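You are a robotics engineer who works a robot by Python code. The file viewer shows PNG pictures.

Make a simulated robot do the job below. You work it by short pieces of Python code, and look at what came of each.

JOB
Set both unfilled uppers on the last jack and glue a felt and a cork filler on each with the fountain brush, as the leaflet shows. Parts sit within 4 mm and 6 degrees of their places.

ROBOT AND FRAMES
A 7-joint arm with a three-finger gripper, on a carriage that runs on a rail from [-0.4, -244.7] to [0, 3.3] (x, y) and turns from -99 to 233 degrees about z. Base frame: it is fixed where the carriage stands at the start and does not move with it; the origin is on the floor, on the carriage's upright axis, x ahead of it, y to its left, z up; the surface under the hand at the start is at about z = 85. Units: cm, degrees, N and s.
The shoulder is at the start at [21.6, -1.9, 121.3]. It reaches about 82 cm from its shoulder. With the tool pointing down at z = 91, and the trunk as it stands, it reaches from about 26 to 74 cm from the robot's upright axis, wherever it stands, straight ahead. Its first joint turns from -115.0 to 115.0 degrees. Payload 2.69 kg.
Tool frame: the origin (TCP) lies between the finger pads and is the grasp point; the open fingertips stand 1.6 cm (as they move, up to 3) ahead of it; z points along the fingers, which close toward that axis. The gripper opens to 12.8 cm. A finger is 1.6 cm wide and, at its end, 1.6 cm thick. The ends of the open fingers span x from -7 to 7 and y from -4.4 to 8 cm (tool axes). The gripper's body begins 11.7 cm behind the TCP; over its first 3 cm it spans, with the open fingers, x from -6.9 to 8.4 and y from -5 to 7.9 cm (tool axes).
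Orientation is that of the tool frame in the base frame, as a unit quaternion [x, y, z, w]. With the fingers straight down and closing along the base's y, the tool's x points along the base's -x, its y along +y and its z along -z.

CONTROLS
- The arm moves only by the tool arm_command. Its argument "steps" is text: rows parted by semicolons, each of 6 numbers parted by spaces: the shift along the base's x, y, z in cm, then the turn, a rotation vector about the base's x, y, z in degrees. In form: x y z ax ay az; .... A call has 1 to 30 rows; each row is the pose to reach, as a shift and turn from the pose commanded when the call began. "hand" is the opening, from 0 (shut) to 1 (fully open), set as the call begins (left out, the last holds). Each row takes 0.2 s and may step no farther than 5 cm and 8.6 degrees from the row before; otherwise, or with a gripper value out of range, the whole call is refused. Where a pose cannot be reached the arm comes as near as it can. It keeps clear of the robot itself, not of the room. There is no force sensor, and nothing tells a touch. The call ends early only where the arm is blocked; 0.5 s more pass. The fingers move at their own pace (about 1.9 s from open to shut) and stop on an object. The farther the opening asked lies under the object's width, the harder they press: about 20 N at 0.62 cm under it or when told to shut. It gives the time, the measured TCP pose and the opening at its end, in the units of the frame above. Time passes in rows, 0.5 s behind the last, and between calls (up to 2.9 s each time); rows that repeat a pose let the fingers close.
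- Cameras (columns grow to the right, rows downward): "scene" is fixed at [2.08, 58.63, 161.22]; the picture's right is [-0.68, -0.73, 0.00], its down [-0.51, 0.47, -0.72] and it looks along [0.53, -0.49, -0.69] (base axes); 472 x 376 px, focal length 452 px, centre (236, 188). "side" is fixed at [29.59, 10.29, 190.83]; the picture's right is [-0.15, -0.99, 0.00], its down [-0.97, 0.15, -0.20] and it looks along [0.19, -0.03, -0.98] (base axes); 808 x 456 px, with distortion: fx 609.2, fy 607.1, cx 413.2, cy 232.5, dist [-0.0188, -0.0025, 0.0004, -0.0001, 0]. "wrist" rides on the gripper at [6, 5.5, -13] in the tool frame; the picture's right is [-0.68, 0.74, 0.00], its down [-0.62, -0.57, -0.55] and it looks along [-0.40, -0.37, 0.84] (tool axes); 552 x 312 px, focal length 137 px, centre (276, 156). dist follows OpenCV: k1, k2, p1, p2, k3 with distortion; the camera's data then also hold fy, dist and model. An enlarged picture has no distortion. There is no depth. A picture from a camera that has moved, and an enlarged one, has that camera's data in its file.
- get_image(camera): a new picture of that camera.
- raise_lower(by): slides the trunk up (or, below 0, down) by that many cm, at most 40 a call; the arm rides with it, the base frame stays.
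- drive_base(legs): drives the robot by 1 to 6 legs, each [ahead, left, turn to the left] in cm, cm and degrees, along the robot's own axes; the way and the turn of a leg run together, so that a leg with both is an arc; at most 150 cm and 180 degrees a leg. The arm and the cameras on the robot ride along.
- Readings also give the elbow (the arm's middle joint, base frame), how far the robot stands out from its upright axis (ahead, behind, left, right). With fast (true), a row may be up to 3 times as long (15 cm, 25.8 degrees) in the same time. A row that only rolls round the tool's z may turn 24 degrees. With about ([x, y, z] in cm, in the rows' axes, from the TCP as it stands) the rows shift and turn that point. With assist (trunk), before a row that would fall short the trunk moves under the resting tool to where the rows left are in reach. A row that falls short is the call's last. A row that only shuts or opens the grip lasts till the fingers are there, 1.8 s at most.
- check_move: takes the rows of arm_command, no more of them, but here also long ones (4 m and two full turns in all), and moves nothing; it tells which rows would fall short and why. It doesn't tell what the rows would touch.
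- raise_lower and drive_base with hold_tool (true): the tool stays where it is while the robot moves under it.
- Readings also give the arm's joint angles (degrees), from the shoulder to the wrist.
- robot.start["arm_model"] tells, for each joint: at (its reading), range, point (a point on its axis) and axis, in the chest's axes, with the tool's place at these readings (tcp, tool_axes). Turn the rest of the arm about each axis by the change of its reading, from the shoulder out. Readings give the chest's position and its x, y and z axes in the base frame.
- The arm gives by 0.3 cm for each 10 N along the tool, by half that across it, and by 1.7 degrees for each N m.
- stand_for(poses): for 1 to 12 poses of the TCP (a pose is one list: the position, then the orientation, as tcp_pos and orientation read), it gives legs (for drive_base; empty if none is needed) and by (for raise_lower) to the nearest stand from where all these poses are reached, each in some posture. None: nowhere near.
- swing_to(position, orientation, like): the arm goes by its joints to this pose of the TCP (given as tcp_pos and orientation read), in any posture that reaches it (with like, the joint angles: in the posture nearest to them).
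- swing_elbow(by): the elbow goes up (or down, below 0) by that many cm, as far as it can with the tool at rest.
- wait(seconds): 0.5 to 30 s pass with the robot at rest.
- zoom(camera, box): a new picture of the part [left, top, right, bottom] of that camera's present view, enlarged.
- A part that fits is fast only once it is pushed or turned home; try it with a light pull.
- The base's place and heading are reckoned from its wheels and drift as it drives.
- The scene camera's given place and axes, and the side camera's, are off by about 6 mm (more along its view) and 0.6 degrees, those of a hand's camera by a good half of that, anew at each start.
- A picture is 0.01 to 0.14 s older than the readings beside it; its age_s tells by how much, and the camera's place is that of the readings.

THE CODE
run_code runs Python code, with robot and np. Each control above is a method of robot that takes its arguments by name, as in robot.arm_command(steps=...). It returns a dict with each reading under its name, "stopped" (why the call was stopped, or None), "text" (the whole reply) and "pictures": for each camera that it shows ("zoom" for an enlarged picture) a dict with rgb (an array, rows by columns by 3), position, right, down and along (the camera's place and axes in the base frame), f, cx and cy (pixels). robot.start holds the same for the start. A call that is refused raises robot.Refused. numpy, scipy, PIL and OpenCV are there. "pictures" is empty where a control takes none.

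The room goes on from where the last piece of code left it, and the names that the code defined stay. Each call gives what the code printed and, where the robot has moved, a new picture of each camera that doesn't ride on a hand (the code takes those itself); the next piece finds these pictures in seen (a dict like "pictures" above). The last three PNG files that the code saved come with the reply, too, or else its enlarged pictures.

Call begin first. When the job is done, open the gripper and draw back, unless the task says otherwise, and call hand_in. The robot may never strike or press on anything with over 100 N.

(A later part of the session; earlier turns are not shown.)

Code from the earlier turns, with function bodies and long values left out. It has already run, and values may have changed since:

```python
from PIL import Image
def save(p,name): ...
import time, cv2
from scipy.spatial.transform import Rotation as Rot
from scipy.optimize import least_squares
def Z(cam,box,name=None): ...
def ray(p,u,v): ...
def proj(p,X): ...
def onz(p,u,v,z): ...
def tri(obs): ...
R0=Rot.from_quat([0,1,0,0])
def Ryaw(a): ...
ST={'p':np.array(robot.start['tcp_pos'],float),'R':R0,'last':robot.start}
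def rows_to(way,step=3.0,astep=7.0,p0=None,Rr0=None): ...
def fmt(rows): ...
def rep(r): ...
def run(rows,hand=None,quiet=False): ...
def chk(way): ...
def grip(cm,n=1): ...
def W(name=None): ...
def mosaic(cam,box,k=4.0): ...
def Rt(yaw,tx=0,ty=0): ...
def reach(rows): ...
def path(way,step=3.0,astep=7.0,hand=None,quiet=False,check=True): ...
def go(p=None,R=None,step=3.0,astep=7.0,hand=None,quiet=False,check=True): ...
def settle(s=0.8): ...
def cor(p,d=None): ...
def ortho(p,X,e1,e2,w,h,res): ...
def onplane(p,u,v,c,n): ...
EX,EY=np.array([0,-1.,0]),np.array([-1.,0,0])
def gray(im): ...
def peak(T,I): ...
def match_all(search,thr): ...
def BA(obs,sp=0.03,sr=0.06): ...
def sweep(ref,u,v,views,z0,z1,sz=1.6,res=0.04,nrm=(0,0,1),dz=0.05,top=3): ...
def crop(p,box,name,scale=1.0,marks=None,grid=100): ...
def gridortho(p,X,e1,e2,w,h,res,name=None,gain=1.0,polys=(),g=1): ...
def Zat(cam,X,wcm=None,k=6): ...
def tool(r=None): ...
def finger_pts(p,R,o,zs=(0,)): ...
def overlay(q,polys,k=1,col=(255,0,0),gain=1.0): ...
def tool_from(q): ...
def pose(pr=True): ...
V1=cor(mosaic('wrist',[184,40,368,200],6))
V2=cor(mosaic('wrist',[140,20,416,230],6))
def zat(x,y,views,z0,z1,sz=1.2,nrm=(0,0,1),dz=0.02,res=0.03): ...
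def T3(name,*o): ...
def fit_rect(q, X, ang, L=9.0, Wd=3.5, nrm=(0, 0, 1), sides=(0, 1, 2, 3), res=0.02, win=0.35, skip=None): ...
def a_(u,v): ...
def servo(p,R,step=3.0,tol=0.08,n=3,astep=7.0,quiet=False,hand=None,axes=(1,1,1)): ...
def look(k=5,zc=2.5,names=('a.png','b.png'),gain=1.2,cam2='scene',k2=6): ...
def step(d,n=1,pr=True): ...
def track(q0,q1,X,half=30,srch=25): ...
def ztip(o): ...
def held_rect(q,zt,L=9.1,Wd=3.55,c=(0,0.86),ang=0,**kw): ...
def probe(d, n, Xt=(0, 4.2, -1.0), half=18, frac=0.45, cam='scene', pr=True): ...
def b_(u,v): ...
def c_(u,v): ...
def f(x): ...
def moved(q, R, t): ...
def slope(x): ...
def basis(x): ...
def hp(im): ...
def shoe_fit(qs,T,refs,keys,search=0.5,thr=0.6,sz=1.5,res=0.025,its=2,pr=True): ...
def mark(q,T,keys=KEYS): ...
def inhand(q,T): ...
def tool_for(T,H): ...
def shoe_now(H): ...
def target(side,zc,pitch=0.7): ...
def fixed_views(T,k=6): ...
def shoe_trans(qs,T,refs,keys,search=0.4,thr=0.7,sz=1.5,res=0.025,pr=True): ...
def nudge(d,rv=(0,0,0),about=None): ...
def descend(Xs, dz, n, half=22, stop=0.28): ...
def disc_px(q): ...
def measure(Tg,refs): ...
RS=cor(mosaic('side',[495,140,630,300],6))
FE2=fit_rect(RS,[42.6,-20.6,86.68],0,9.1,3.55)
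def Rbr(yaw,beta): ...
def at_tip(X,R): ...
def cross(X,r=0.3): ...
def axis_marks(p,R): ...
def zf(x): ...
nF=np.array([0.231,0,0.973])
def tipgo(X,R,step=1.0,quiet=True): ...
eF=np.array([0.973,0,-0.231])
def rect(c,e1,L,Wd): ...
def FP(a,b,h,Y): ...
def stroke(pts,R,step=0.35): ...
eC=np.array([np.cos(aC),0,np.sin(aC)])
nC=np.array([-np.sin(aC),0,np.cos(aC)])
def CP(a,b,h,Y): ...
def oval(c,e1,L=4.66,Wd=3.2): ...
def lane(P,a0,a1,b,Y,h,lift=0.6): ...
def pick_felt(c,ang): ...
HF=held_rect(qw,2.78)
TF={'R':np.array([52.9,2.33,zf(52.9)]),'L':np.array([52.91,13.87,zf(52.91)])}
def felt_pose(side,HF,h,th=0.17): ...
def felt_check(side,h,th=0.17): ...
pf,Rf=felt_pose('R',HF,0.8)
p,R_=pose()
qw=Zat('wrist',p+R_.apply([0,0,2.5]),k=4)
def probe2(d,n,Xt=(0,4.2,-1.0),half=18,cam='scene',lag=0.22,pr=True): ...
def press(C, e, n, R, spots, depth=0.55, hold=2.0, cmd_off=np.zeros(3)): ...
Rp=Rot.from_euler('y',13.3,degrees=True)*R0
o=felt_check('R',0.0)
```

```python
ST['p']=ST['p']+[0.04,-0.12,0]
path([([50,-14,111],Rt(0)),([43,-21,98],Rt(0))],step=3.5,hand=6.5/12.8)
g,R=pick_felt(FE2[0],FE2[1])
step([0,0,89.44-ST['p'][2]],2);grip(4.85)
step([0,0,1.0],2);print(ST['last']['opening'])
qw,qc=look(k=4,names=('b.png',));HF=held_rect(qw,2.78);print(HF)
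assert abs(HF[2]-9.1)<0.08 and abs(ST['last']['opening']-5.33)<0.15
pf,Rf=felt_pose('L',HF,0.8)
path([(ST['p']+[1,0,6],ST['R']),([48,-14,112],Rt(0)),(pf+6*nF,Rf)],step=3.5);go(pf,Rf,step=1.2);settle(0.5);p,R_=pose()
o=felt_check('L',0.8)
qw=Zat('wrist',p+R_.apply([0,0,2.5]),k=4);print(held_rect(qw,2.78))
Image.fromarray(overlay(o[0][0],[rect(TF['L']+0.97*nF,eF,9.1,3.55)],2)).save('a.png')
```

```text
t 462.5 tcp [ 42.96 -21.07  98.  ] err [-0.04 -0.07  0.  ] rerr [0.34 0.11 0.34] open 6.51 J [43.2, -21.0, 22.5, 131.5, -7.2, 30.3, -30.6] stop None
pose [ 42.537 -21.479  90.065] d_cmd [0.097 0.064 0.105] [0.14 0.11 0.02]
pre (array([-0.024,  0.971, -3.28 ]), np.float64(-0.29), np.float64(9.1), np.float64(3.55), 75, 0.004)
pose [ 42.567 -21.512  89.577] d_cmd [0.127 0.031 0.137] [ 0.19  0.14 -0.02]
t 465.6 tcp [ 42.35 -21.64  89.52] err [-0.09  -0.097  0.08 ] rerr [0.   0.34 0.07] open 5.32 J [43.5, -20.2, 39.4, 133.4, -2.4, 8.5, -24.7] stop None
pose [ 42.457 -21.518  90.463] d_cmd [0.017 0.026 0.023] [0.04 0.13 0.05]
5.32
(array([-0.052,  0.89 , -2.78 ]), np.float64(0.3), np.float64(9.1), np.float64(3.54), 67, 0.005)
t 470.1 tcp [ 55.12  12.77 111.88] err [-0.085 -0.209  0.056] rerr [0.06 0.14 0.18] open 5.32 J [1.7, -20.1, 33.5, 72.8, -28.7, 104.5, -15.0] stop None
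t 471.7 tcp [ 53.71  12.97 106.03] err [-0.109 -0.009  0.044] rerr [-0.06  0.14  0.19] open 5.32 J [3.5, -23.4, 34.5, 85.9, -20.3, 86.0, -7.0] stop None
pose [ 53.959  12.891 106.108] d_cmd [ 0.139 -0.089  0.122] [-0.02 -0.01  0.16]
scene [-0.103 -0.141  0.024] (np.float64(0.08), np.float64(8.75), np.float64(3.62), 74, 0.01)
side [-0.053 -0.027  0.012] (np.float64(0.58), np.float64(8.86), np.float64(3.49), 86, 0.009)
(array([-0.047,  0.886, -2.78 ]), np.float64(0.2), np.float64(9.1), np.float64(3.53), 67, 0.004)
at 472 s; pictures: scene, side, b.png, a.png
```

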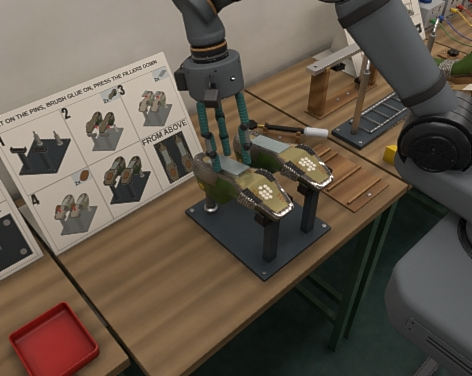

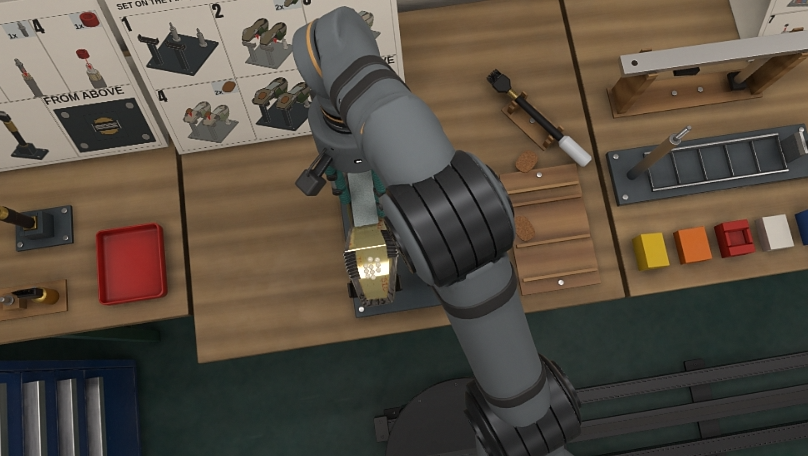

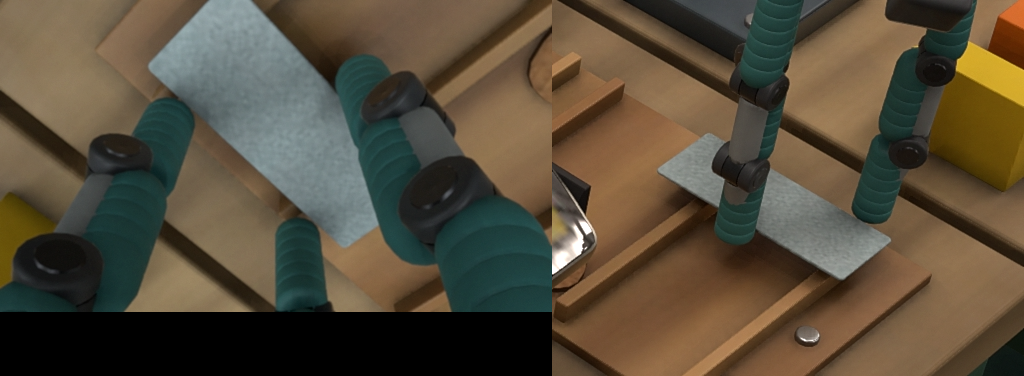

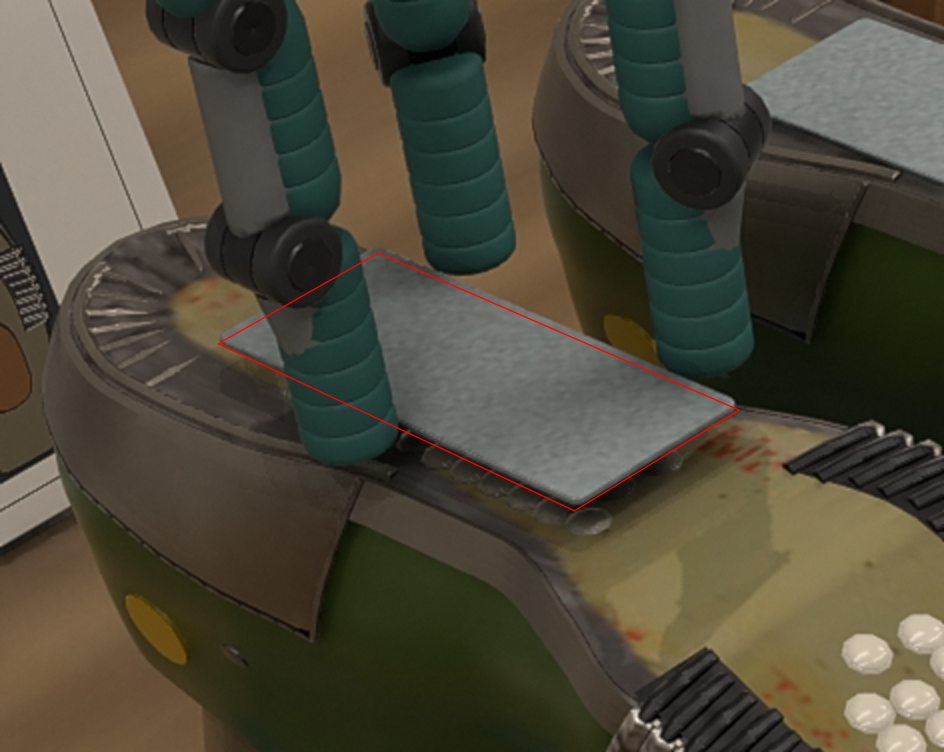

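```python
step(np.array([-0.06,0.05,0])-0.3*nF)
ok,lag=probe2(-0.2*nF,7);print(ok,lag);assert ok
o=felt_check('L',0.0)
step((lag-0.05)*nF,pr=False);grip(6.3);step(1.6*nF,2,pr=False);grip(0)
press(TF['L']+0.17*nF,eF,nF,Rp,[0,-2.9,2.9],depth=0.6)
go(ST['p']+5*nF,step=2.5,quiet=True);print(ST['last']['time_s'])
o=felt_check('L',0.0)
Image.fromarray(overlay(o[0][0],[rect(TF['L']+0.17*nF,eF,9.1,3.55)],2)).save('a.png')
```

```text
pose [ 53.718  12.897 105.731] d_cmd [ 0.028 -0.132  0.037] [-0.12  0.12  0.17]
  cmd 0.20 followed 0.31 side 0.03 (0.99)
  cmd 0.40 followed 0.49 side 0.01 (0.98)
  cmd 0.60 followed 0.69 side -0.03 (0.99)
  cmd 0.80 followed 0.68 side -0.02 (0.99)
  cmd 1.00 followed 0.68 side -0.00 (0.98)
True 0.32315304722187643
scene [ 0.     0.058 -0.   ] (np.float64(0.22), np.float64(9.17), np.float64(3.57), 76, 0.006)
side [-0.273  0.116  0.065] (np.float64(0.48), np.float64(8.66), np.float64(3.49), 86, 0.009)
t 476.7 tcp [ 53.48  13.09 105.1 ] err [-0.042  0.061  0.113] rerr [ 0.06 -0.09  0.18] open 6.31 J [3.8, -24.0, 34.4, 88.2, -18.8, 82.7, -5.7] stop None
t 478.9 tcp [ 53.78  13.13 106.55] err [-0.112  0.101  0.006] rerr [0.18 0.03 0.28] open 0.24 J [3.3, -23.2, 33.9, 85.3, -20.7, 87.3, -7.4] stop None
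  press at 0 give 0.69 tip above top 0.09
  press at -2.9 give 0.72 tip above top 0.12
  press at 2.9 give 0.68 tip above top 0.08
492.2
scene [-0.017  0.064  0.004] (np.float64(0.33), np.float64(9.12), np.float64(3.58), 88, 0.006)
side [-0.069  0.198  0.016] (np.float64(0.59), np.float64(9.1), np.float64(3.34), 85, 0.004)
at 492 s; pictures: scene, side, a.png
```

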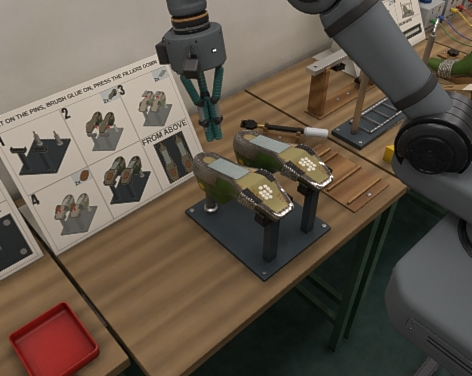

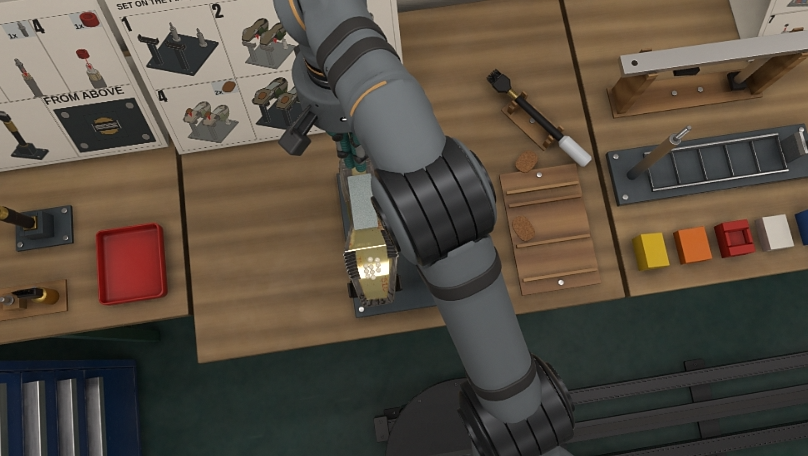

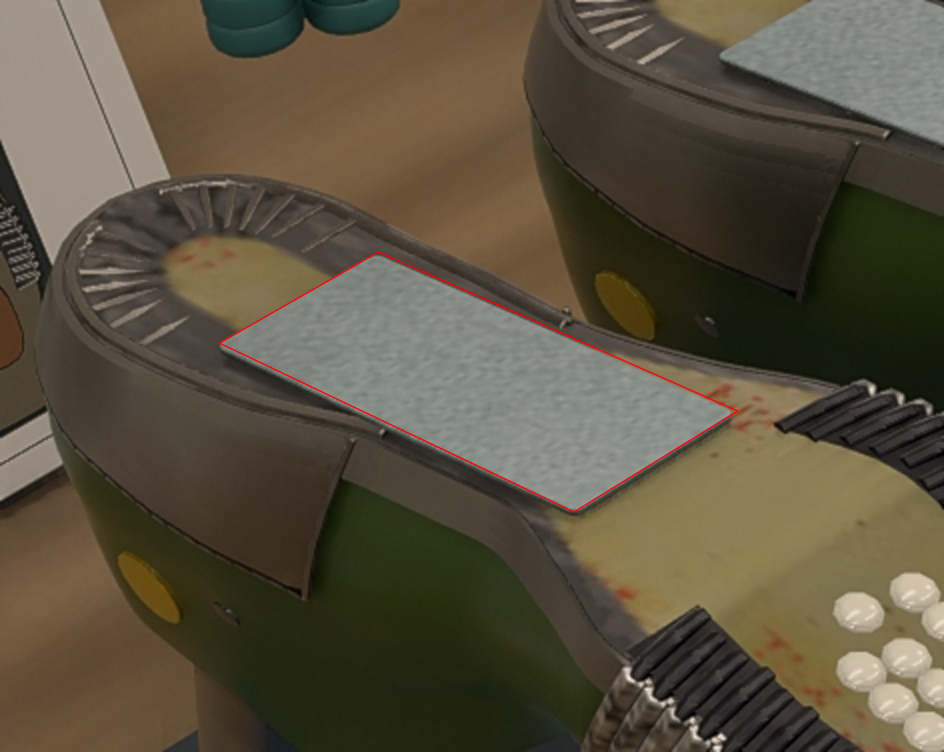

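```python
def sup(a,b,n,N=72):
    t=np.linspace(0,2*np.pi,N,endpoint=False);return np.stack([a*np.sign(np.cos(t))*np.abs(np.cos(t))**(2/n),b*np.sign(np.sin(t))*np.abs(np.sin(t))**(2/n)],1)
def frame(ang,nrm):
    nrm=np.array(nrm,float);nrm/=np.linalg.norm(nrm);u=np.array([np.cos(np.radians(ang)),np.sin(np.radians(ang)),0]);u[2]=-(u@nrm)/nrm[2];u/=np.linalg.norm(u);return u,np.cross(nrm,u),nrm
def outline(X,ang,nrm=(0,0,1),shape=(2.33,1.6,2.7),N=72):
    u,v,n_=frame(ang,nrm);S=sup(*shape,N);P=X+S[:,:1]*u+S[:,1:]*v;return np.vstack([P,P[:1]])
def fit_cork(q,X,ang,nrm=(0,0,1),shape=(2.33,1.6,2.7),free=False,win=0.3,res=0.02,its=4):
    X=np.array(X,float);shape=np.array(shape,float)
    for it in range(its):
        P=outline(X,ang,nrm,shape)[:-1];u,v,n_=frame(ang,nrm);T=np.roll(P,-1,0)-np.roll(P,1,0);T/=np.linalg.norm(T,axis=1)[:,None];Nn=np.cross(T,n_);E=[]
        for C,d,t in zip(P,Nn,T):
            im=ortho(q,C,d,t,2*win,0.16,res).astype(float).mean(0)
            if im.sum(1).min()==0: continue
            im=cv2.GaussianBlur(im[None],(0,0),1.3)[0];g=np.linalg.norm(np.gradient(np.log(im+8),axis=0),axis=1)*np.exp(-0.5*(np.linspace(-1,1,len(im))/0.8)**2);i=g[1:-1].argmax()+1
            E.append(C+d*(i-(len(g)-1)/2)*res)
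        E=np.array(E)
        def f(x):
            sh=shape+x[3:]*free;uu,vv,_=frame(ang+x[2],nrm);D=E-X-x[0]*u-x[1]*v;a=D@uu;b=D@vv
            rho=(np.abs(a/sh[0])**sh[2]+np.abs(b/sh[1])**sh[2])**(1/sh[2]);return np.r_[np.hypot(a,b)*(1-1/rho),0.01*x[3:]]
        so=least_squares(f,np.zeros(6),loss='cauchy',f_scale=0.03);x=so.x
        X=X+x[0]*u+x[1]*v;ang+=x[2];shape=shape+x[3:]*free
    return X,round(float(ang),1),shape.round(2),round(float(np.median(np.abs(so.fun))),3)
n1=np.array([0.179,0.007,1.0]);ims=[]
for X,ang,nr in (([48.16,-12.35,86.02],17,(0,0,1)),([60.17,-15.4,85.7],-50,n1)):
    for q in (V1,V2,RS):
        f=fit_cork(q,X,ang,nr,free=True);print(f)
        ims.append(np.array(gridortho(q,f[0],EX,np.cross(EX,frame(0,nr)[2]),7,7,0.025,None,1.3,polys=[outline(f[0],f[1],nr,f[2])],g=100)))
Image.fromarray(np.vstack([np.hstack(ims[:3]),np.hstack(ims[3:])])).save('a.png')
```

```text
(array([ 48.057, -12.406,  86.02 ]), 22.0, array([2.24, 1.55, 2.9 ]), 0.01)
(array([ 48.08 , -12.539,  86.02 ]), 22.9, array([2.24, 1.57, 2.95]), 0.012)
(array([ 48.145, -12.449,  86.02 ]), 22.1, array([2.2 , 1.58, 2.94]), 0.012)
(array([ 60.141, -15.363,  85.705]), -45.8, array([2.29, 1.59, 2.81]), 0.011)
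(array([ 60.148, -15.486,  85.705]), -46.7, array([2.26, 1.59, 2.87]), 0.01)
(array([ 60.21 , -15.412,  85.693]), -46.6, array([2.27, 1.58, 2.85]), 0.01)
at 492 s; pictures: a.png
```

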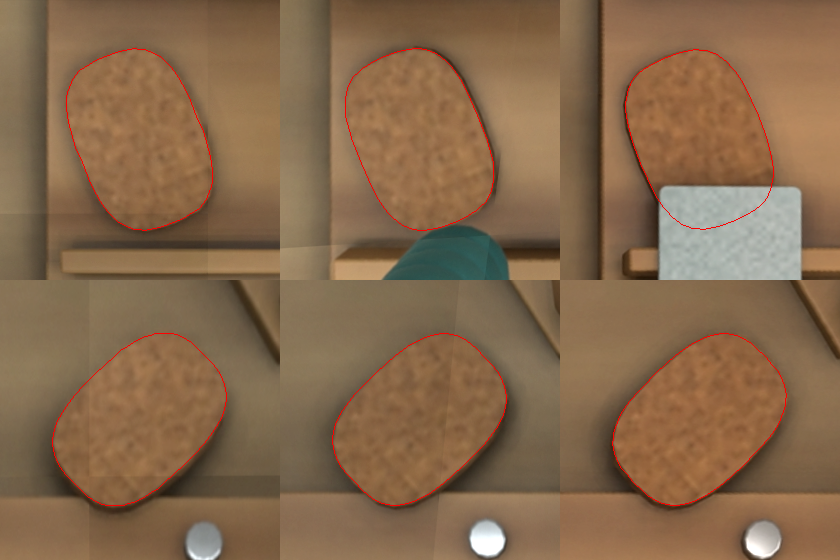

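```python
SH=(2.26,1.58,2.9);S2=sup(*SH,720)
def grasp(phi):  # phi: direction of the single finger in the cork's frame
    D=np.array([[np.cos(np.radians(phi+k)),np.sin(np.radians(phi+k))] for k in (0,120,240)])
    def near(P): d=np.linalg.norm(S2[None]-P[:,None],axis=2);i=d.argmin(1);return d.min(1),S2[i]
    so=least_squares(lambda x:near(x[:2]+x[2]*D)[0]-0.82,[0,0,2.8],diff_step=None,x_scale=1,method='lm');x=so.x;P=x[:2]+x[2]*D;_,C=near(P);N=(C-P)/0.82
    def worst(o): v=o-C;v/=np.linalg.norm(v,axis=1)[:,None];return np.degrees(np.arccos(np.clip((v*N).sum(1),-1,1))).max()
    from scipy.optimize import minimize
    fr=minimize(worst,x[:2],method='Nelder-Mead').fun
    an=np.sort(np.degrees(np.arctan2(N[:,1],N[:,0]))%360);gap=np.diff(np.r_[an,an[0]+360]).max()
    return x,P,fr,gap
c2=np.array([48.1,-12.45]);a2=22.3;M2=Rot.from_euler('z',a2,degrees=True).as_matrix()[:2,:2]
for phi in range(0,120,6):
    x,P,fr,gap=grasp(phi);Pw=c2+P@M2.T
    print(phi,x.round(2),'fric %.0f gap %.0f'%(fr,gap),'clear near %.2f far %.2f'%(Pw[:,0].min()-0.8-45.3,52.05-Pw[:,0].max()-0.8))
```

```text
0 [ 0.36 -0.    2.72] fric 0 gap 165 clear near 0.18 far 0.30
6 [0.36 0.11 2.73] fric 4 gap 166 clear near -0.03 far 0.46
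12 [0.33 0.22 2.74] fric 7 gap 162 clear near -0.25 far 0.66
18 [0.25 0.31 2.76] fric 7 gap 157 clear near -0.48 far 0.92
24 [0.14 0.37 2.78] fric 4 gap 149 clear near -0.71 far 1.24
30 [0.   0.39 2.79] fric 0 gap 139 clear near -0.91 far 1.59
36 [-0.14  0.37  2.78] fric 4 gap 149 clear near -1.05 far 1.96
42 [-0.25  0.31  2.76] fric 7 gap 157 clear near -1.11 far 1.94
48 [-0.33  0.22  2.74] fric 7 gap 162 clear near -1.08 far 1.76
54 [-0.36  0.11  2.73] fric 4 gap 166 clear near -0.99 far 1.55
60 [-0.36  0.    2.72] fric 0 gap 165 clear near -0.85 far 1.33
66 [-0.36 -0.11  2.73] fric 4 gap 166 clear near -0.69 far 1.12
72 [-0.33 -0.22  2.74] fric 7 gap 162 clear near -0.49 far 0.90
78 [-0.25 -0.31  2.76] fric 7 gap 157 clear near -0.23 far 0.67
84 [-0.14 -0.37  2.78] fric 4 gap 149 clear near 0.09 far 0.44
90 [-0.   -0.39  2.79] fric 0 gap 139 clear near 0.44 far 0.24
96 [ 0.14 -0.37  2.78] fric 4 gap 149 clear near 0.81 far 0.10
102 [ 0.25 -0.31  2.76] fric 7 gap 157 clear near 0.79 far 0.04
108 [ 0.33 -0.22  2.74] fric 7 gap 162 clear near 0.61 far 0.07
114 [ 0.36 -0.11  2.73] fric 4 gap 166 clear near 0.40 far 0.16
at 492 s; pictures: none, as the robot has not moved
```

```python
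Rc2=Rt(22.3+1.0);gc2=np.r_[c2+M2@[0.02,-0.39]+[-0.08,0],85.7+2.95];print(gc2)
path([([50,-12,111],Rt(10)),(gc2+[0,0,4],Rc2)],step=3.5,hand=4.45/12.8)
go(gc2+[0,0,1.1],Rc2,step=1);settle(0.5)
def cork_view(X,ang,nr,down,name='a.png'):
    p,R_=pose();o=ST['last']['opening'];q=Zat('wrist',X,k=4.5);f=fit_cork(q,X,ang,nr,SH);print('cork',f,'open',o)
    u,v,n_=frame(f[1],nr);P=outline(f[0],f[1],nr,SH,360);r=o/2+0.8
    for a in (90,210,330):
        c=p+R_.apply([r*np.cos(np.radians(a)),r*np.sin(np.radians(a)),ztip(o)]);ax=R_.apply([0,0,1]);h=(c-f[0])@n_;c=c+ax*h/(-ax@n_)
        print('  finger',a,c.round(2),'above top %.2f'%h,'gap to cork %.2f'%(np.linalg.norm(P-c,axis=1).min()-0.8))
    fp=[Q+np.outer(((Q-f[0])@n_)/(-(R_.apply([0,0,1])@n_)),R_.apply([0,0,1])) for Q in finger_pts(p,R_,o)]
    gridortho(q,f[0],EX,np.cross(EX,n_),10,10,0.02,name,1.3,polys=[P]+fp)
    return p,f
p,f=cork_view([48.1,-12.45,86.02],22.3,(0,0,1),1.1)
print('rel',p-f[0],'wanted',gc2-[48.1,-12.45,86.02])
```

```text
[ 48.186 -12.803  88.65 ]
t 495.4 tcp [ 48.02 -12.81  92.61] err [-0.166 -0.007 -0.04 ] rerr [-0.16  0.2  -0.12] open 4.38 J [33.5, -25.6, 34.6, 128.6, -5.8, 19.6, -35.2] stop None
t 496.4 tcp [ 48.02 -12.81  89.86] err [-0.166 -0.007  0.11 ] rerr [-0.27  0.18 -0.12] open 4.38 J [33.5, -25.6, 40.2, 128.3, -4.7, 13.4, -33.1] stop None
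pose [ 48.103 -12.763  89.8  ] d_cmd [-0.084  0.04   0.05 ] [-0.24  0.01 -0.22]
cork (array([ 48.026, -12.38 ,  86.02 ]), 23.3, array([2.26, 1.58, 2.9 ]), 0.013) open 4.38
  finger 90 [ 46.93 -10.03  86.02] above top 0.81 gap to cork 0.22
  finger 210 [ 51.07 -13.14  86.02] above top 0.82 gap to cork 0.16
  finger 330 [ 46.31 -15.17  86.02] above top 0.83 gap to cork 0.27
rel [ 0.077 -0.383  3.78 ] wanted [ 0.086 -0.353  2.63 ]
at 497 s; pictures: scene, side, a.png
```

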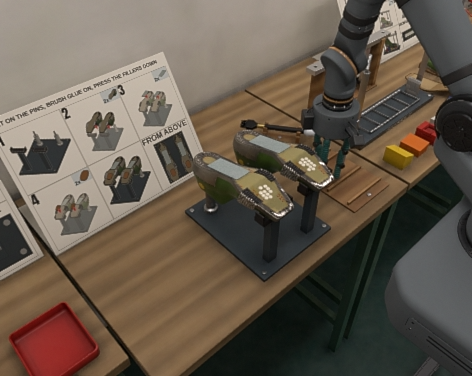

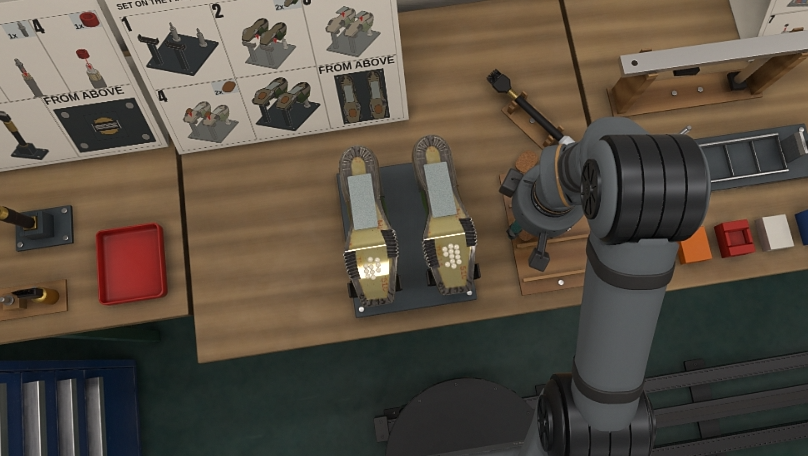

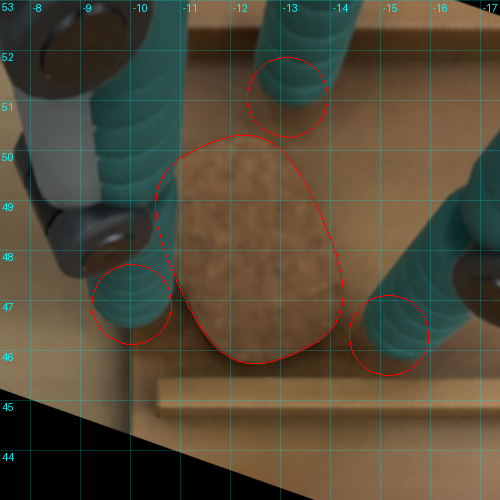

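```python
ok,lag=probe2([0,0,-0.22],7,Xt=(6,5.5,-13),half=25,lag=0.2);print(ok,lag,ST['p'])
p,R_=pose()
assert ok and p[2]<88.85
step([0,0,lag-0.03],pr=False);grip(3.5);step([0,0,1.2],2);print(ST['last']['opening'])
def in_tool(q):
    p,R=tool_from(q);Ri=R.inv();t=dict(q);F=np.diag([-1,1,-1.]);t.update(position=F@Ri.apply(q['position']-p),right=F@Ri.apply(q['right']),down=F@Ri.apply(q['down']),along=F@Ri.apply(q['along']));return t
def held_cork(zt,name='a.png',ang=0,nr=(0,0,1)):
    p,R_=pose(False);q=Zat('wrist',p+R_.apply([0,0,2.5]),k=5);t=in_tool(q)
    f=fit_cork(t,[0,0.39,-zt],ang,nr,SH);ff=fit_cork(t,f[0],f[1],nr,SH,free=True);print(f,ff)
    Image.fromarray(overlay(t,[outline(f[0],f[1],nr,SH)],2,gain=1.3)).save(name);return f
HC=held_cork(2.63)
```

```text
cmd 0.22 followed 0.17 side 0.09 (0.92)
  cmd 0.44 followed 0.26 side 0.39 (0.79)
  cmd 0.66 followed 0.58 side -0.18 (0.66)
  cmd 0.88 followed 0.90 side -0.16 (0.74)
  cmd 1.10 followed 1.11 side -0.12 (0.90)
  cmd 1.32 followed 1.21 side -0.09 (0.94)
  cmd 1.54 followed 1.22 side -0.06 (0.94)
True 0.3170637561561003 [ 48.186 -12.803  88.21 ]
pose [ 48.268 -12.732  88.635] d_cmd [0.082 0.071 0.425] [-0.28 -0.08 -0.15]
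t 502.2 tcp [ 48.1  -12.75  88.71] err [-0.086  0.053  0.213] rerr [0.   0.   0.02] open 3.99 J [33.5, -25.7, 42.8, 127.9, -3.4, 10.7, -33.1] stop None
pose [ 48.216 -12.773  89.791] d_cmd [0.029 0.03  0.094] [-0.24 -0.07 -0.15]
3.94
(array([-0.095,  0.461, -2.63 ]), -0.7, array([2.26, 1.58, 2.9 ]), 0.03) (array([-0.067,  0.486, -2.63 ]), 0.6, array([2.29, 1.58, 3.01]), 0.012)
at 503 s; pictures: scene, side, a.png
```

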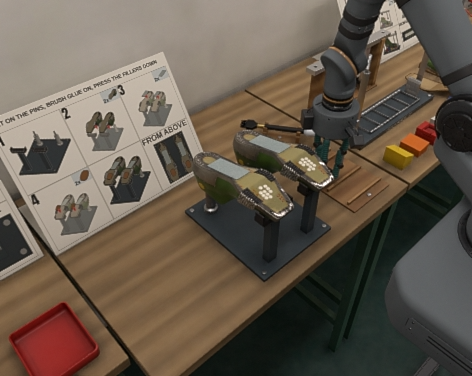

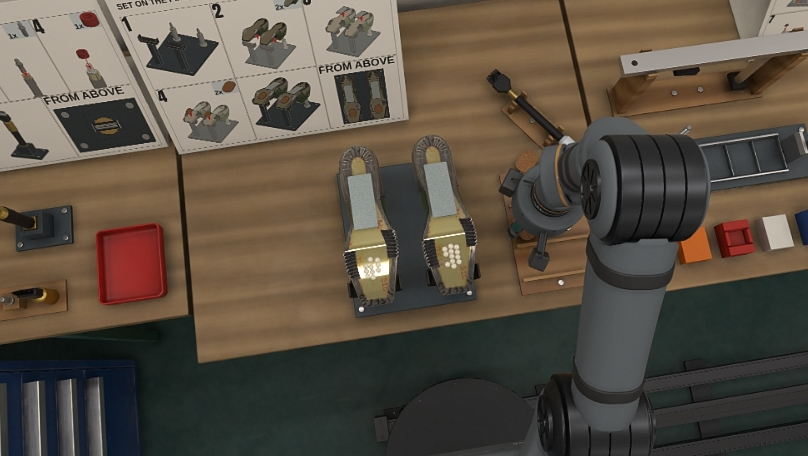

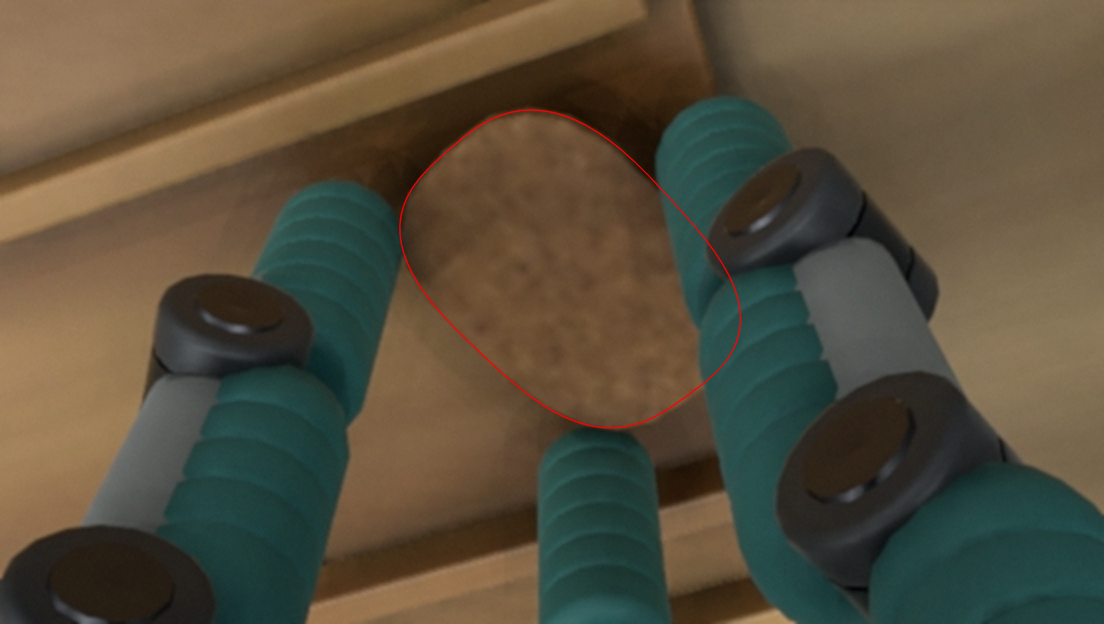

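```python
TC={'R':np.array([42.54,2.30,103.43]),'L':np.array([42.57,13.84,103.44])}
def cork_pose(side,HC,h,th=0.32):
    R=Rot.from_euler('y',-12.5,degrees=True)*Rt(-HC[1]);c=HC[0]*[-1,1,-1]
    return TC[side]+(h+th)*nC+[0.06,0,0.013]-R.apply(c),R
def cork_check(side,h,th=0.32,name='a.png'):
    X=TC[side]+(h+th)*nC+[0.06,0,0.013];ims=[];out=[]
    for cam in ('scene','side'):
        q=Zat(cam,X);f=fit_cork(q,X,0,nC,SH,win=0.35);out.append(f);print(cam,f[0]-X,f[1:])
        ims.append(np.array(gridortho(q,X,EX,-eC,8,8,0.02,None,1.2,polys=[outline(X,0,nC,SH)],g=100)))
    Image.fromarray(np.hstack(ims)).save(name);return out
pc,Rc=cork_pose('R',HC,0.9)
path([(ST['p']+[0,0,6],ST['R']),([47,-12,112],Rt(10)),(pc+5*nC,Rc)],step=3.5);go(pc,Rc,step=1.2);settle(0.5);p,R_=pose()
HC2=held_cork(2.63,'b.png');o=cork_check('R',0.9)
```

```text
t 506.0 tcp [ 40.61   1.99 112.25] err [-0.173  0.149  0.145] rerr [ 0.27 -0.01  0.37] open 3.94 J [22.9, -52.1, -17.8, 139.5, -22.7, 55.5, 18.3] stop None
t 507.4 tcp [ 41.8    1.9  107.22] err [-0.065  0.059 -0.004] rerr [ 0.15 -0.01  0.35] open 3.94 J [27.3, -57.2, -7.4, 144.6, -21.0, 37.6, 28.2] stop None
pose [ 41.921   1.852 107.312] d_cmd [0.055 0.011 0.088] [ 0.02 -0.01  0.23]
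(array([-0.043,  0.391, -2.63 ]), -4.8, array([2.26, 1.58, 2.9 ]), 0.034) (array([-0.042,  0.428, -2.63 ]), -2.7, array([2.25, 1.55, 3.  ]), 0.025)
scene [0.156 0.026 0.035] (6.5, array([2.26, 1.58, 2.9 ]), 0.023)
side [-0.248  0.057 -0.055] (-24.8, array([2.26, 1.58, 2.9 ]), 0.089)
at 508 s; pictures: scene, side, b.png, a.png
```

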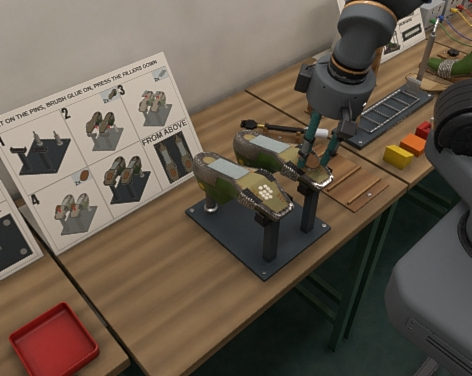

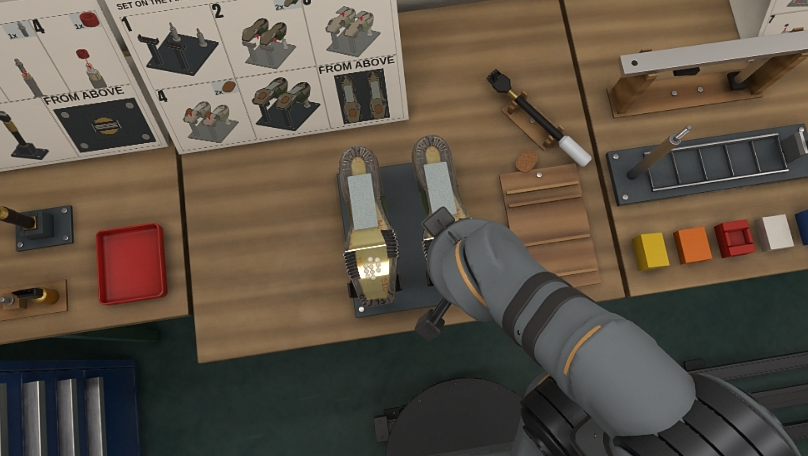

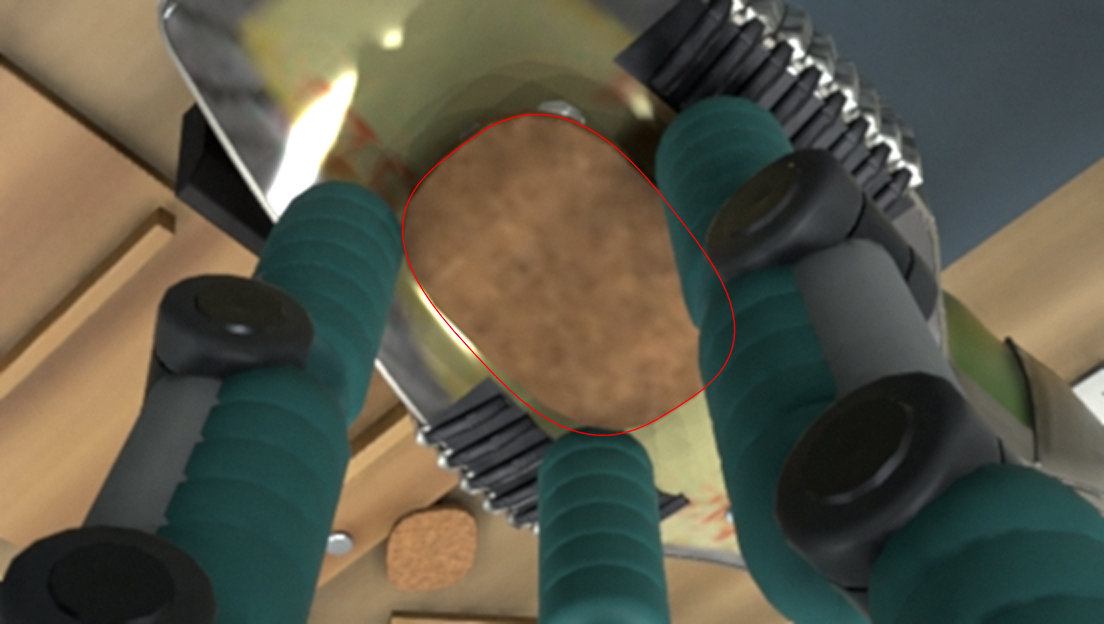

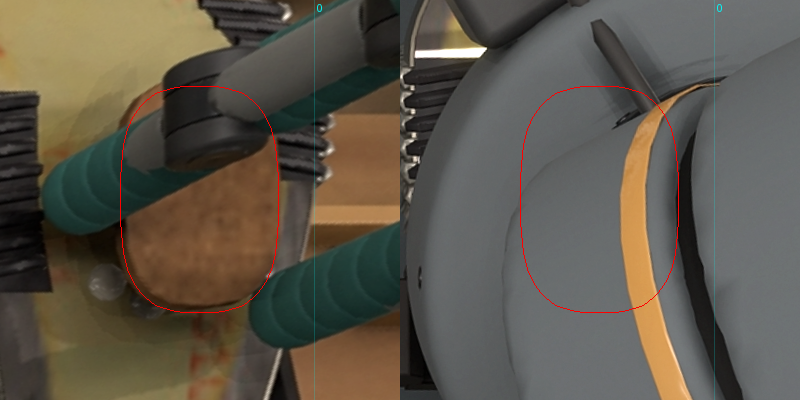

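```python
def bp(im): g=np.log(gray(im)+10);return cv2.GaussianBlur(g,(0,0),1.0)-cv2.GaussianBlur(g,(0,0),9)
def cork_tex(q,X,ang,nr,ref,box=(2.4,1.7),off=(0,0),rng=10,srch=0.5,res=0.025):
    rq,rX,ra,rn=ref;u,v,_=frame(ra,rn);m=20
    T=bp(ortho(rq,rX+off[0]*u+off[1]*v,u,v,box[0]+1,box[1]+1,res))[m:-m,m:-m];best=(-1,)
    for a in np.arange(ang-rng,ang+rng+.1,0.5):
        u,v,_=frame(a,nr);I=bp(ortho(q,np.array(X)+off[0]*u+off[1]*v,u,v,box[0]+2*srch,box[1]+2*srch,res));dx,dy,sc=peak(T,I)
        if sc>best[0]: best=(round(float(sc),2),np.array(X)+res*(dx*u+dy*v),float(a))
    return best
REF2=(V1,np.array([48.057,-12.406,86.02]),22.2,(0,0,1));REF1=(V1,np.array([60.141,-15.363,85.705]),-46.2,n1)
p,R_=pose(False);q=Zat('wrist',p+R_.apply([0,0,2.5]),k=5)
print(cork_tex(in_tool(q),[0,0.42,-2.63],0,(0,0,1),REF2,box=(2.8,1.7),off=(-0.2,-0.15)))
X=TC['R']+(0.9+0.32)*nC+[0.06,0,0.013];print(cork_tex(q,X,0,nC,REF2,box=(2.8,1.7),off=(-0.2,-0.15)),X)
print(reach(rows_to([(ST['p']-1.6*nC,ST['R'])])))
```

```text
(0.86, array([-0.037,  0.441, -2.63 ]), 1.0)
(0.87, array([ 42.49 ,   2.273, 104.668]), 2.0) [ 42.336   2.3   104.634]
every row is in reach
at 508 s; pictures: scene, side, 1570_zoom.png
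```

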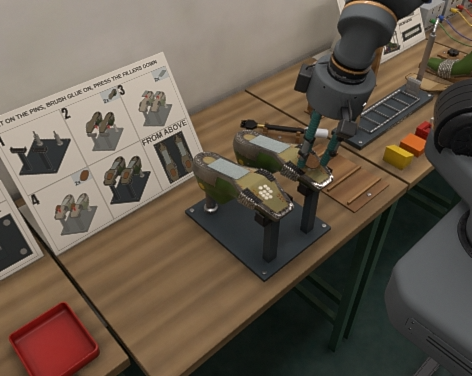

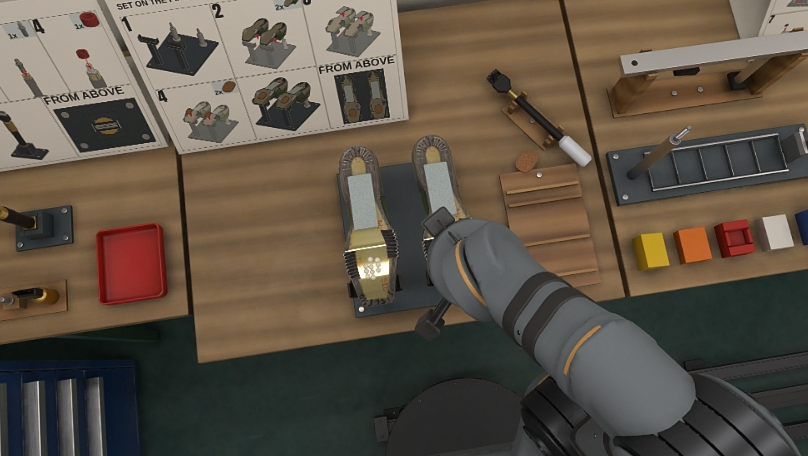

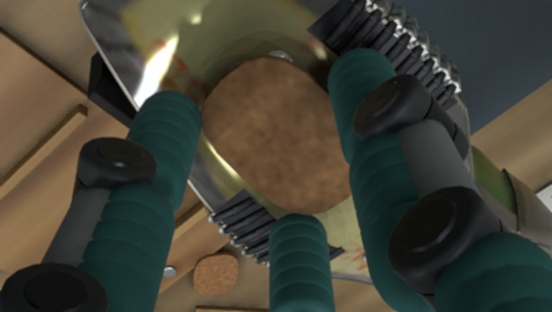

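```python
nudge(-0.13*eC-0.3*nC,-2*nC,about=X)
ok,lag=probe2(-0.2*nC,7,Xt=(0,3.5,-1.2));print(ok,lag);assert ok
p,R_=pose();Xc_=p+R_.apply([0.037,0.441,2.63]);print('top',Xc_,(Xc_-TC['R'])@nC)
q=Zat('scene',Xc_);print(cork_tex(q,TC['R']+0.32*nC+[0.06,0,0.013],0,nC,REF2,box=(2.0,1.7),off=(-0.7,-0.2)))
step((lag-0.05)*nC,pr=False);grip(5.0);step(1.6*nC,2,pr=False);grip(0)
Rq=Rot.from_euler('y',-12.5,degrees=True)*R0
top=TC['R']+0.32*nC+[0.06,0,0.013]+nC*((Xc_-TC['R'])@nC-0.32)*0.5
press(top,eC,nC,Rq,[0],depth=0.6,hold=4)
go(ST['p']+5*nC,step=2.5,quiet=True)
go([52,-12,111],Rt(-20),hand=4.7/12.8);print(ST['last']['time_s'])
o=cork_check('R',0.0)
```

```text
cmd 0.20 followed 0.14 side 0.06 (1.00)
  cmd 0.40 followed 0.35 side -0.02 (1.00)
  cmd 0.60 followed 0.53 side 0.04 (1.00)
  cmd 0.80 followed 0.56 side 0.05 (1.00)
True 0.23848360682172554
pose [ 42.025   1.798 106.323] d_cmd [ 0.064 -0.039  0.205] [ 0.12 -0.11  0.06]
top [ 42.572   2.246 103.752] 0.3072787152937733
(0.41, array([ 42.535,   2.222, 103.756]), 0.0)
t 511.7 tcp [ 41.8    1.9  106.21] err [-0.12   0.063 -0.092] rerr [0.2  0.1  0.05] open 4.95 J [37.6, -70.9, -1.0, 140.6, -22.3, 35.5, 36.3] stop None
t 513.6 tcp [ 41.53   1.94 107.78] err [-0.044  0.103 -0.084] rerr [0.19 0.1  0.17] open 0.2 J [37.4, -71.2, -4.0, 139.0, -22.4, 40.8, 33.6] stop None
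  press at 0 give 0.48 tip above top -0.12
t 522.1 tcp [ 51.96 -12.09 110.98] err [-0.04 -0.09 -0.02] rerr [ 0.27  0.19 -0.04] open 4.66 J [49.8, -49.5, 20.7, 95.1, -21.0, 76.0, -1.8] stop None
522.1
scene [-0.082  0.084 -0.018] (1.6, array([2.26, 1.58, 2.9 ]), 0.001)
side [-0.024 -0.032 -0.005] (0.1, array([2.26, 1.58, 2.9 ]), 0.021)
at 522 s; pictures: scene, side, a.png
```

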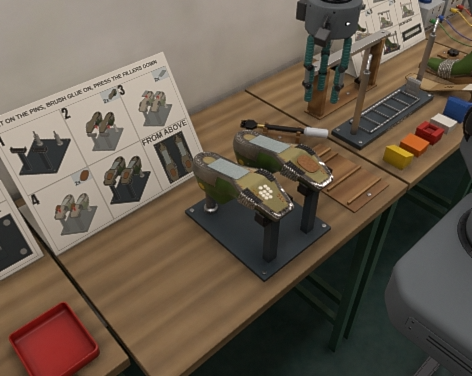

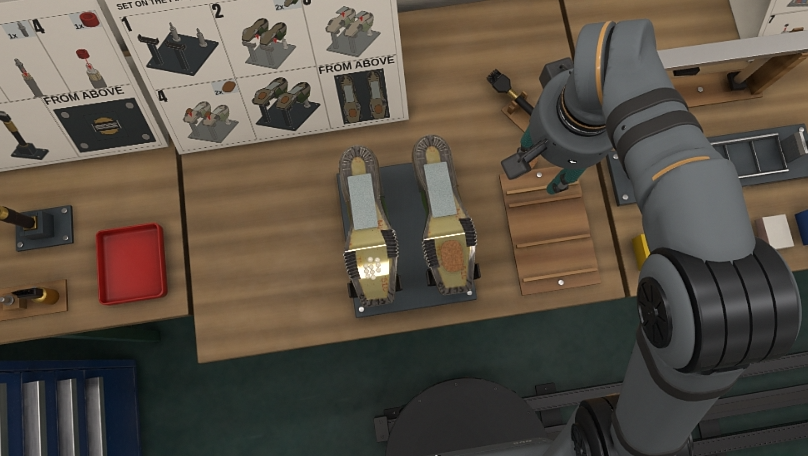

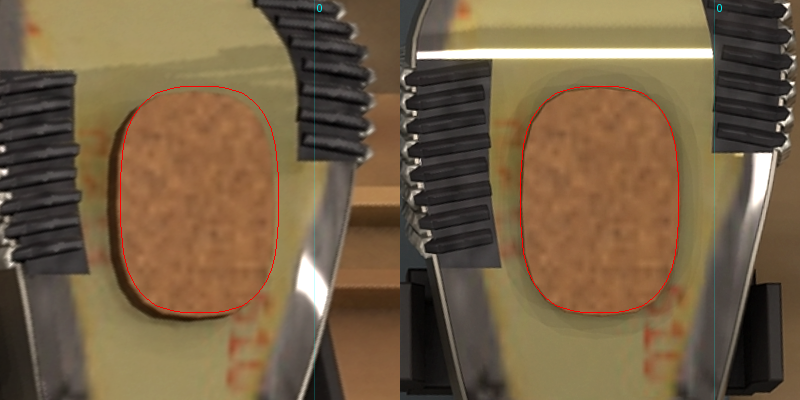

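```python
phi=78;x,P,fr,gap=grasp(phi);c1=np.array([60.17,-15.41,85.70]);a1=-46.3
nT=np.array([0.14,0.007,1]);nT/=np.linalg.norm(nT)
tilt=Rot.from_rotvec(np.cross([0,0,1],nT)/np.linalg.norm(np.cross([0,0,1],nT))*np.arccos(nT[2]))
Rc1=tilt*Rt(a1+phi-90);u,v,_=frame(a1,n1)
tipc=c1+x[0]*u+x[1]*v;tipc[2]=85.07+0.14*(63.15-tipc[0]);gc1=tipc+2.95*nT;print(x,tipc,gc1)
grip(4.5)
go(gc1+5*nT,Rc1,step=3);go(gc1+1.1*nT,Rc1,step=1);settle(0.5)
p,f=cork_view(c1,a1,n1,1.1);print('rel',p-f[0],'wanted',gc1+1.1*nT-c1)
save(Zat('scene',c1+[1,-2,3]),'b.png')
```

```text
[-0.254 -0.306  2.765] [ 59.78  -15.441  85.542] [ 60.189 -15.421  88.463]
t 522.9 tcp [ 51.93 -12.08 111.01] err [-0.07 -0.08  0.01] rerr [ 0.25  0.07 -0.04] open 4.48 J [49.8, -49.6, 20.5, 95.3, -21.0, 75.8, -1.6] stop None
t 525.0 tcp [ 60.73 -15.15  93.55] err [-0.152  0.236  0.135] rerr [ 0.08 -0.05 -0.13] open 4.48 J [37.5, -30.6, 57.3, 71.1, -20.8, 70.0, 33.0] stop None
t 526.2 tcp [ 60.22 -15.35  89.64] err [-0.121  0.063  0.087] rerr [ 0.19 -0.1  -0.03] open 4.48 J [38.3, -31.4, 61.4, 72.5, -18.6, 63.2, 35.4] stop None
pose [ 60.401 -15.406  89.554] d_cmd [0.06  0.007 0.001] [-0.03 -0.06 -0.09]
cork (array([ 60.311, -15.396,  85.675]), -46.8, array([2.26, 1.58, 2.9 ]), 0.014) open 4.48
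  finger 90 [ 62.42 -13.84  85.29] above top 0.98 gap to cork 0.25
  finger 210 [ 59.96 -18.47  85.76] above top 0.88 gap to cork 0.30
  finger 330 [ 57.24 -13.99  86.21] above top 0.77 gap to cork 0.34
rel [ 0.089 -0.01   3.879] wanted [ 0.171 -0.003  3.853]
at 527 s; pictures: scene, side, a.png, b.png
```

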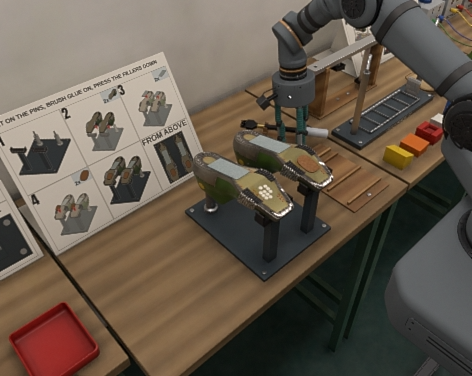

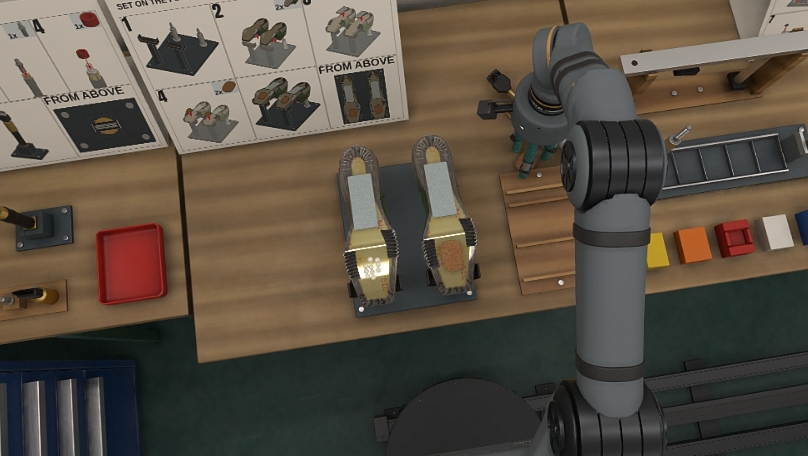

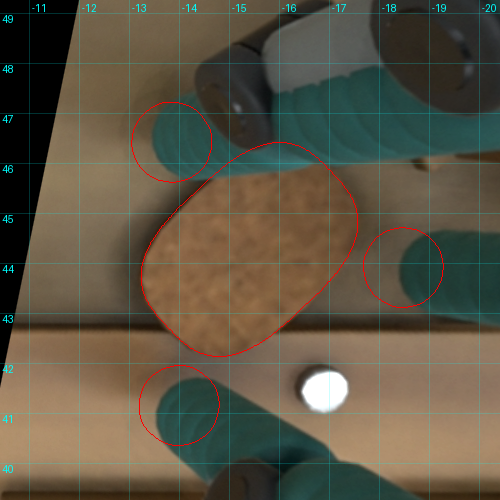

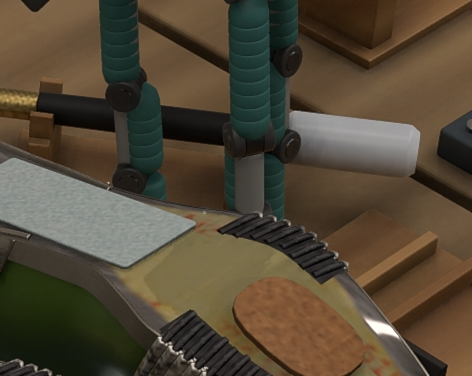

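```python
step([0.04,0,0]-0.3*nT,pr=False)
ok,lag=probe2(-0.2*nT,6,Xt=(0,3.7,-5.6),half=18,lag=0.18);print(ok,lag,ST['p'],gc1)
p,R_=pose();print((p-gc1)@nT)
assert ok and (p-gc1)@nT<0.22
step((lag-0.04)*nT,pr=False);grip(3.5);settle(0.5);step(1.2*nT,2);print(ST['last']['opening'])
p,R_=pose(False);q=Zat('wrist',p+R_.apply([0,0,2.5]),k=5);t=in_tool(q)
F_=np.diag([-1,1,-1.]);nr=F_@R_.inv().apply(n1/np.linalg.norm(n1));print(nr)
c0=F_@R_.inv().apply(c1-gc1);print(c0)
f=fit_cork(t,c0,90-phi,nr,SH);print(f,fit_cork(t,f[0],f[1],nr,SH,free=True));print(cork_tex(t,f[0],f[1],nr,REF1,box=(2.8,1.7),off=(-0.2,-0.15)))
Image.fromarray(overlay(t,[outline(f[0],f[1],nr,SH)],2,gain=1.3)).save('a.png')
```

```text
cmd 0.20 followed 0.14 side -0.03 (0.99)
  cmd 0.40 followed 0.36 side -0.05 (0.99)
  cmd 0.60 followed 0.62 side 0.02 (0.99)
  cmd 0.80 followed 0.78 side 0.01 (1.00)
  cmd 1.00 followed 0.85 side 0.01 (0.99)
  cmd 1.20 followed 0.86 side -0.05 (0.99)
True 0.3358293134275949 [ 60.173 -15.424  88.067] [ 60.189 -15.421  88.463]
pose [ 60.189 -15.484  88.514] d_cmd [ 0.016 -0.06   0.447] [ 0.08 -0.48 -0.04]
0.050062655235048846
t 531.5 tcp [ 60.23 -15.4   88.41] err [0.016 0.022 0.05 ] rerr [-0.06 -0.09  0.14] open 3.93 J [38.3, -31.5, 62.8, 72.7, -18.1, 61.2, 36.0] stop None
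pose [ 60.388 -15.418  89.564] d_cmd [ 0.008 -0.004  0.016] [-0.06 -0.12  0.02]
3.93
[0.022 0.034 0.999]
[ 0.161  0.323 -2.74 ]
(array([ 0.231,  0.395, -2.744]), 12.2, array([2.26, 1.58, 2.9 ]), 0.03) (array([ 0.227,  0.382, -2.743]), 10.9, array([2.29, 1.56, 2.79]), 0.015)
(0.9, array([ 0.236,  0.356, -2.743]), 12.7)
at 533 s; pictures: scene, side, a.png
```

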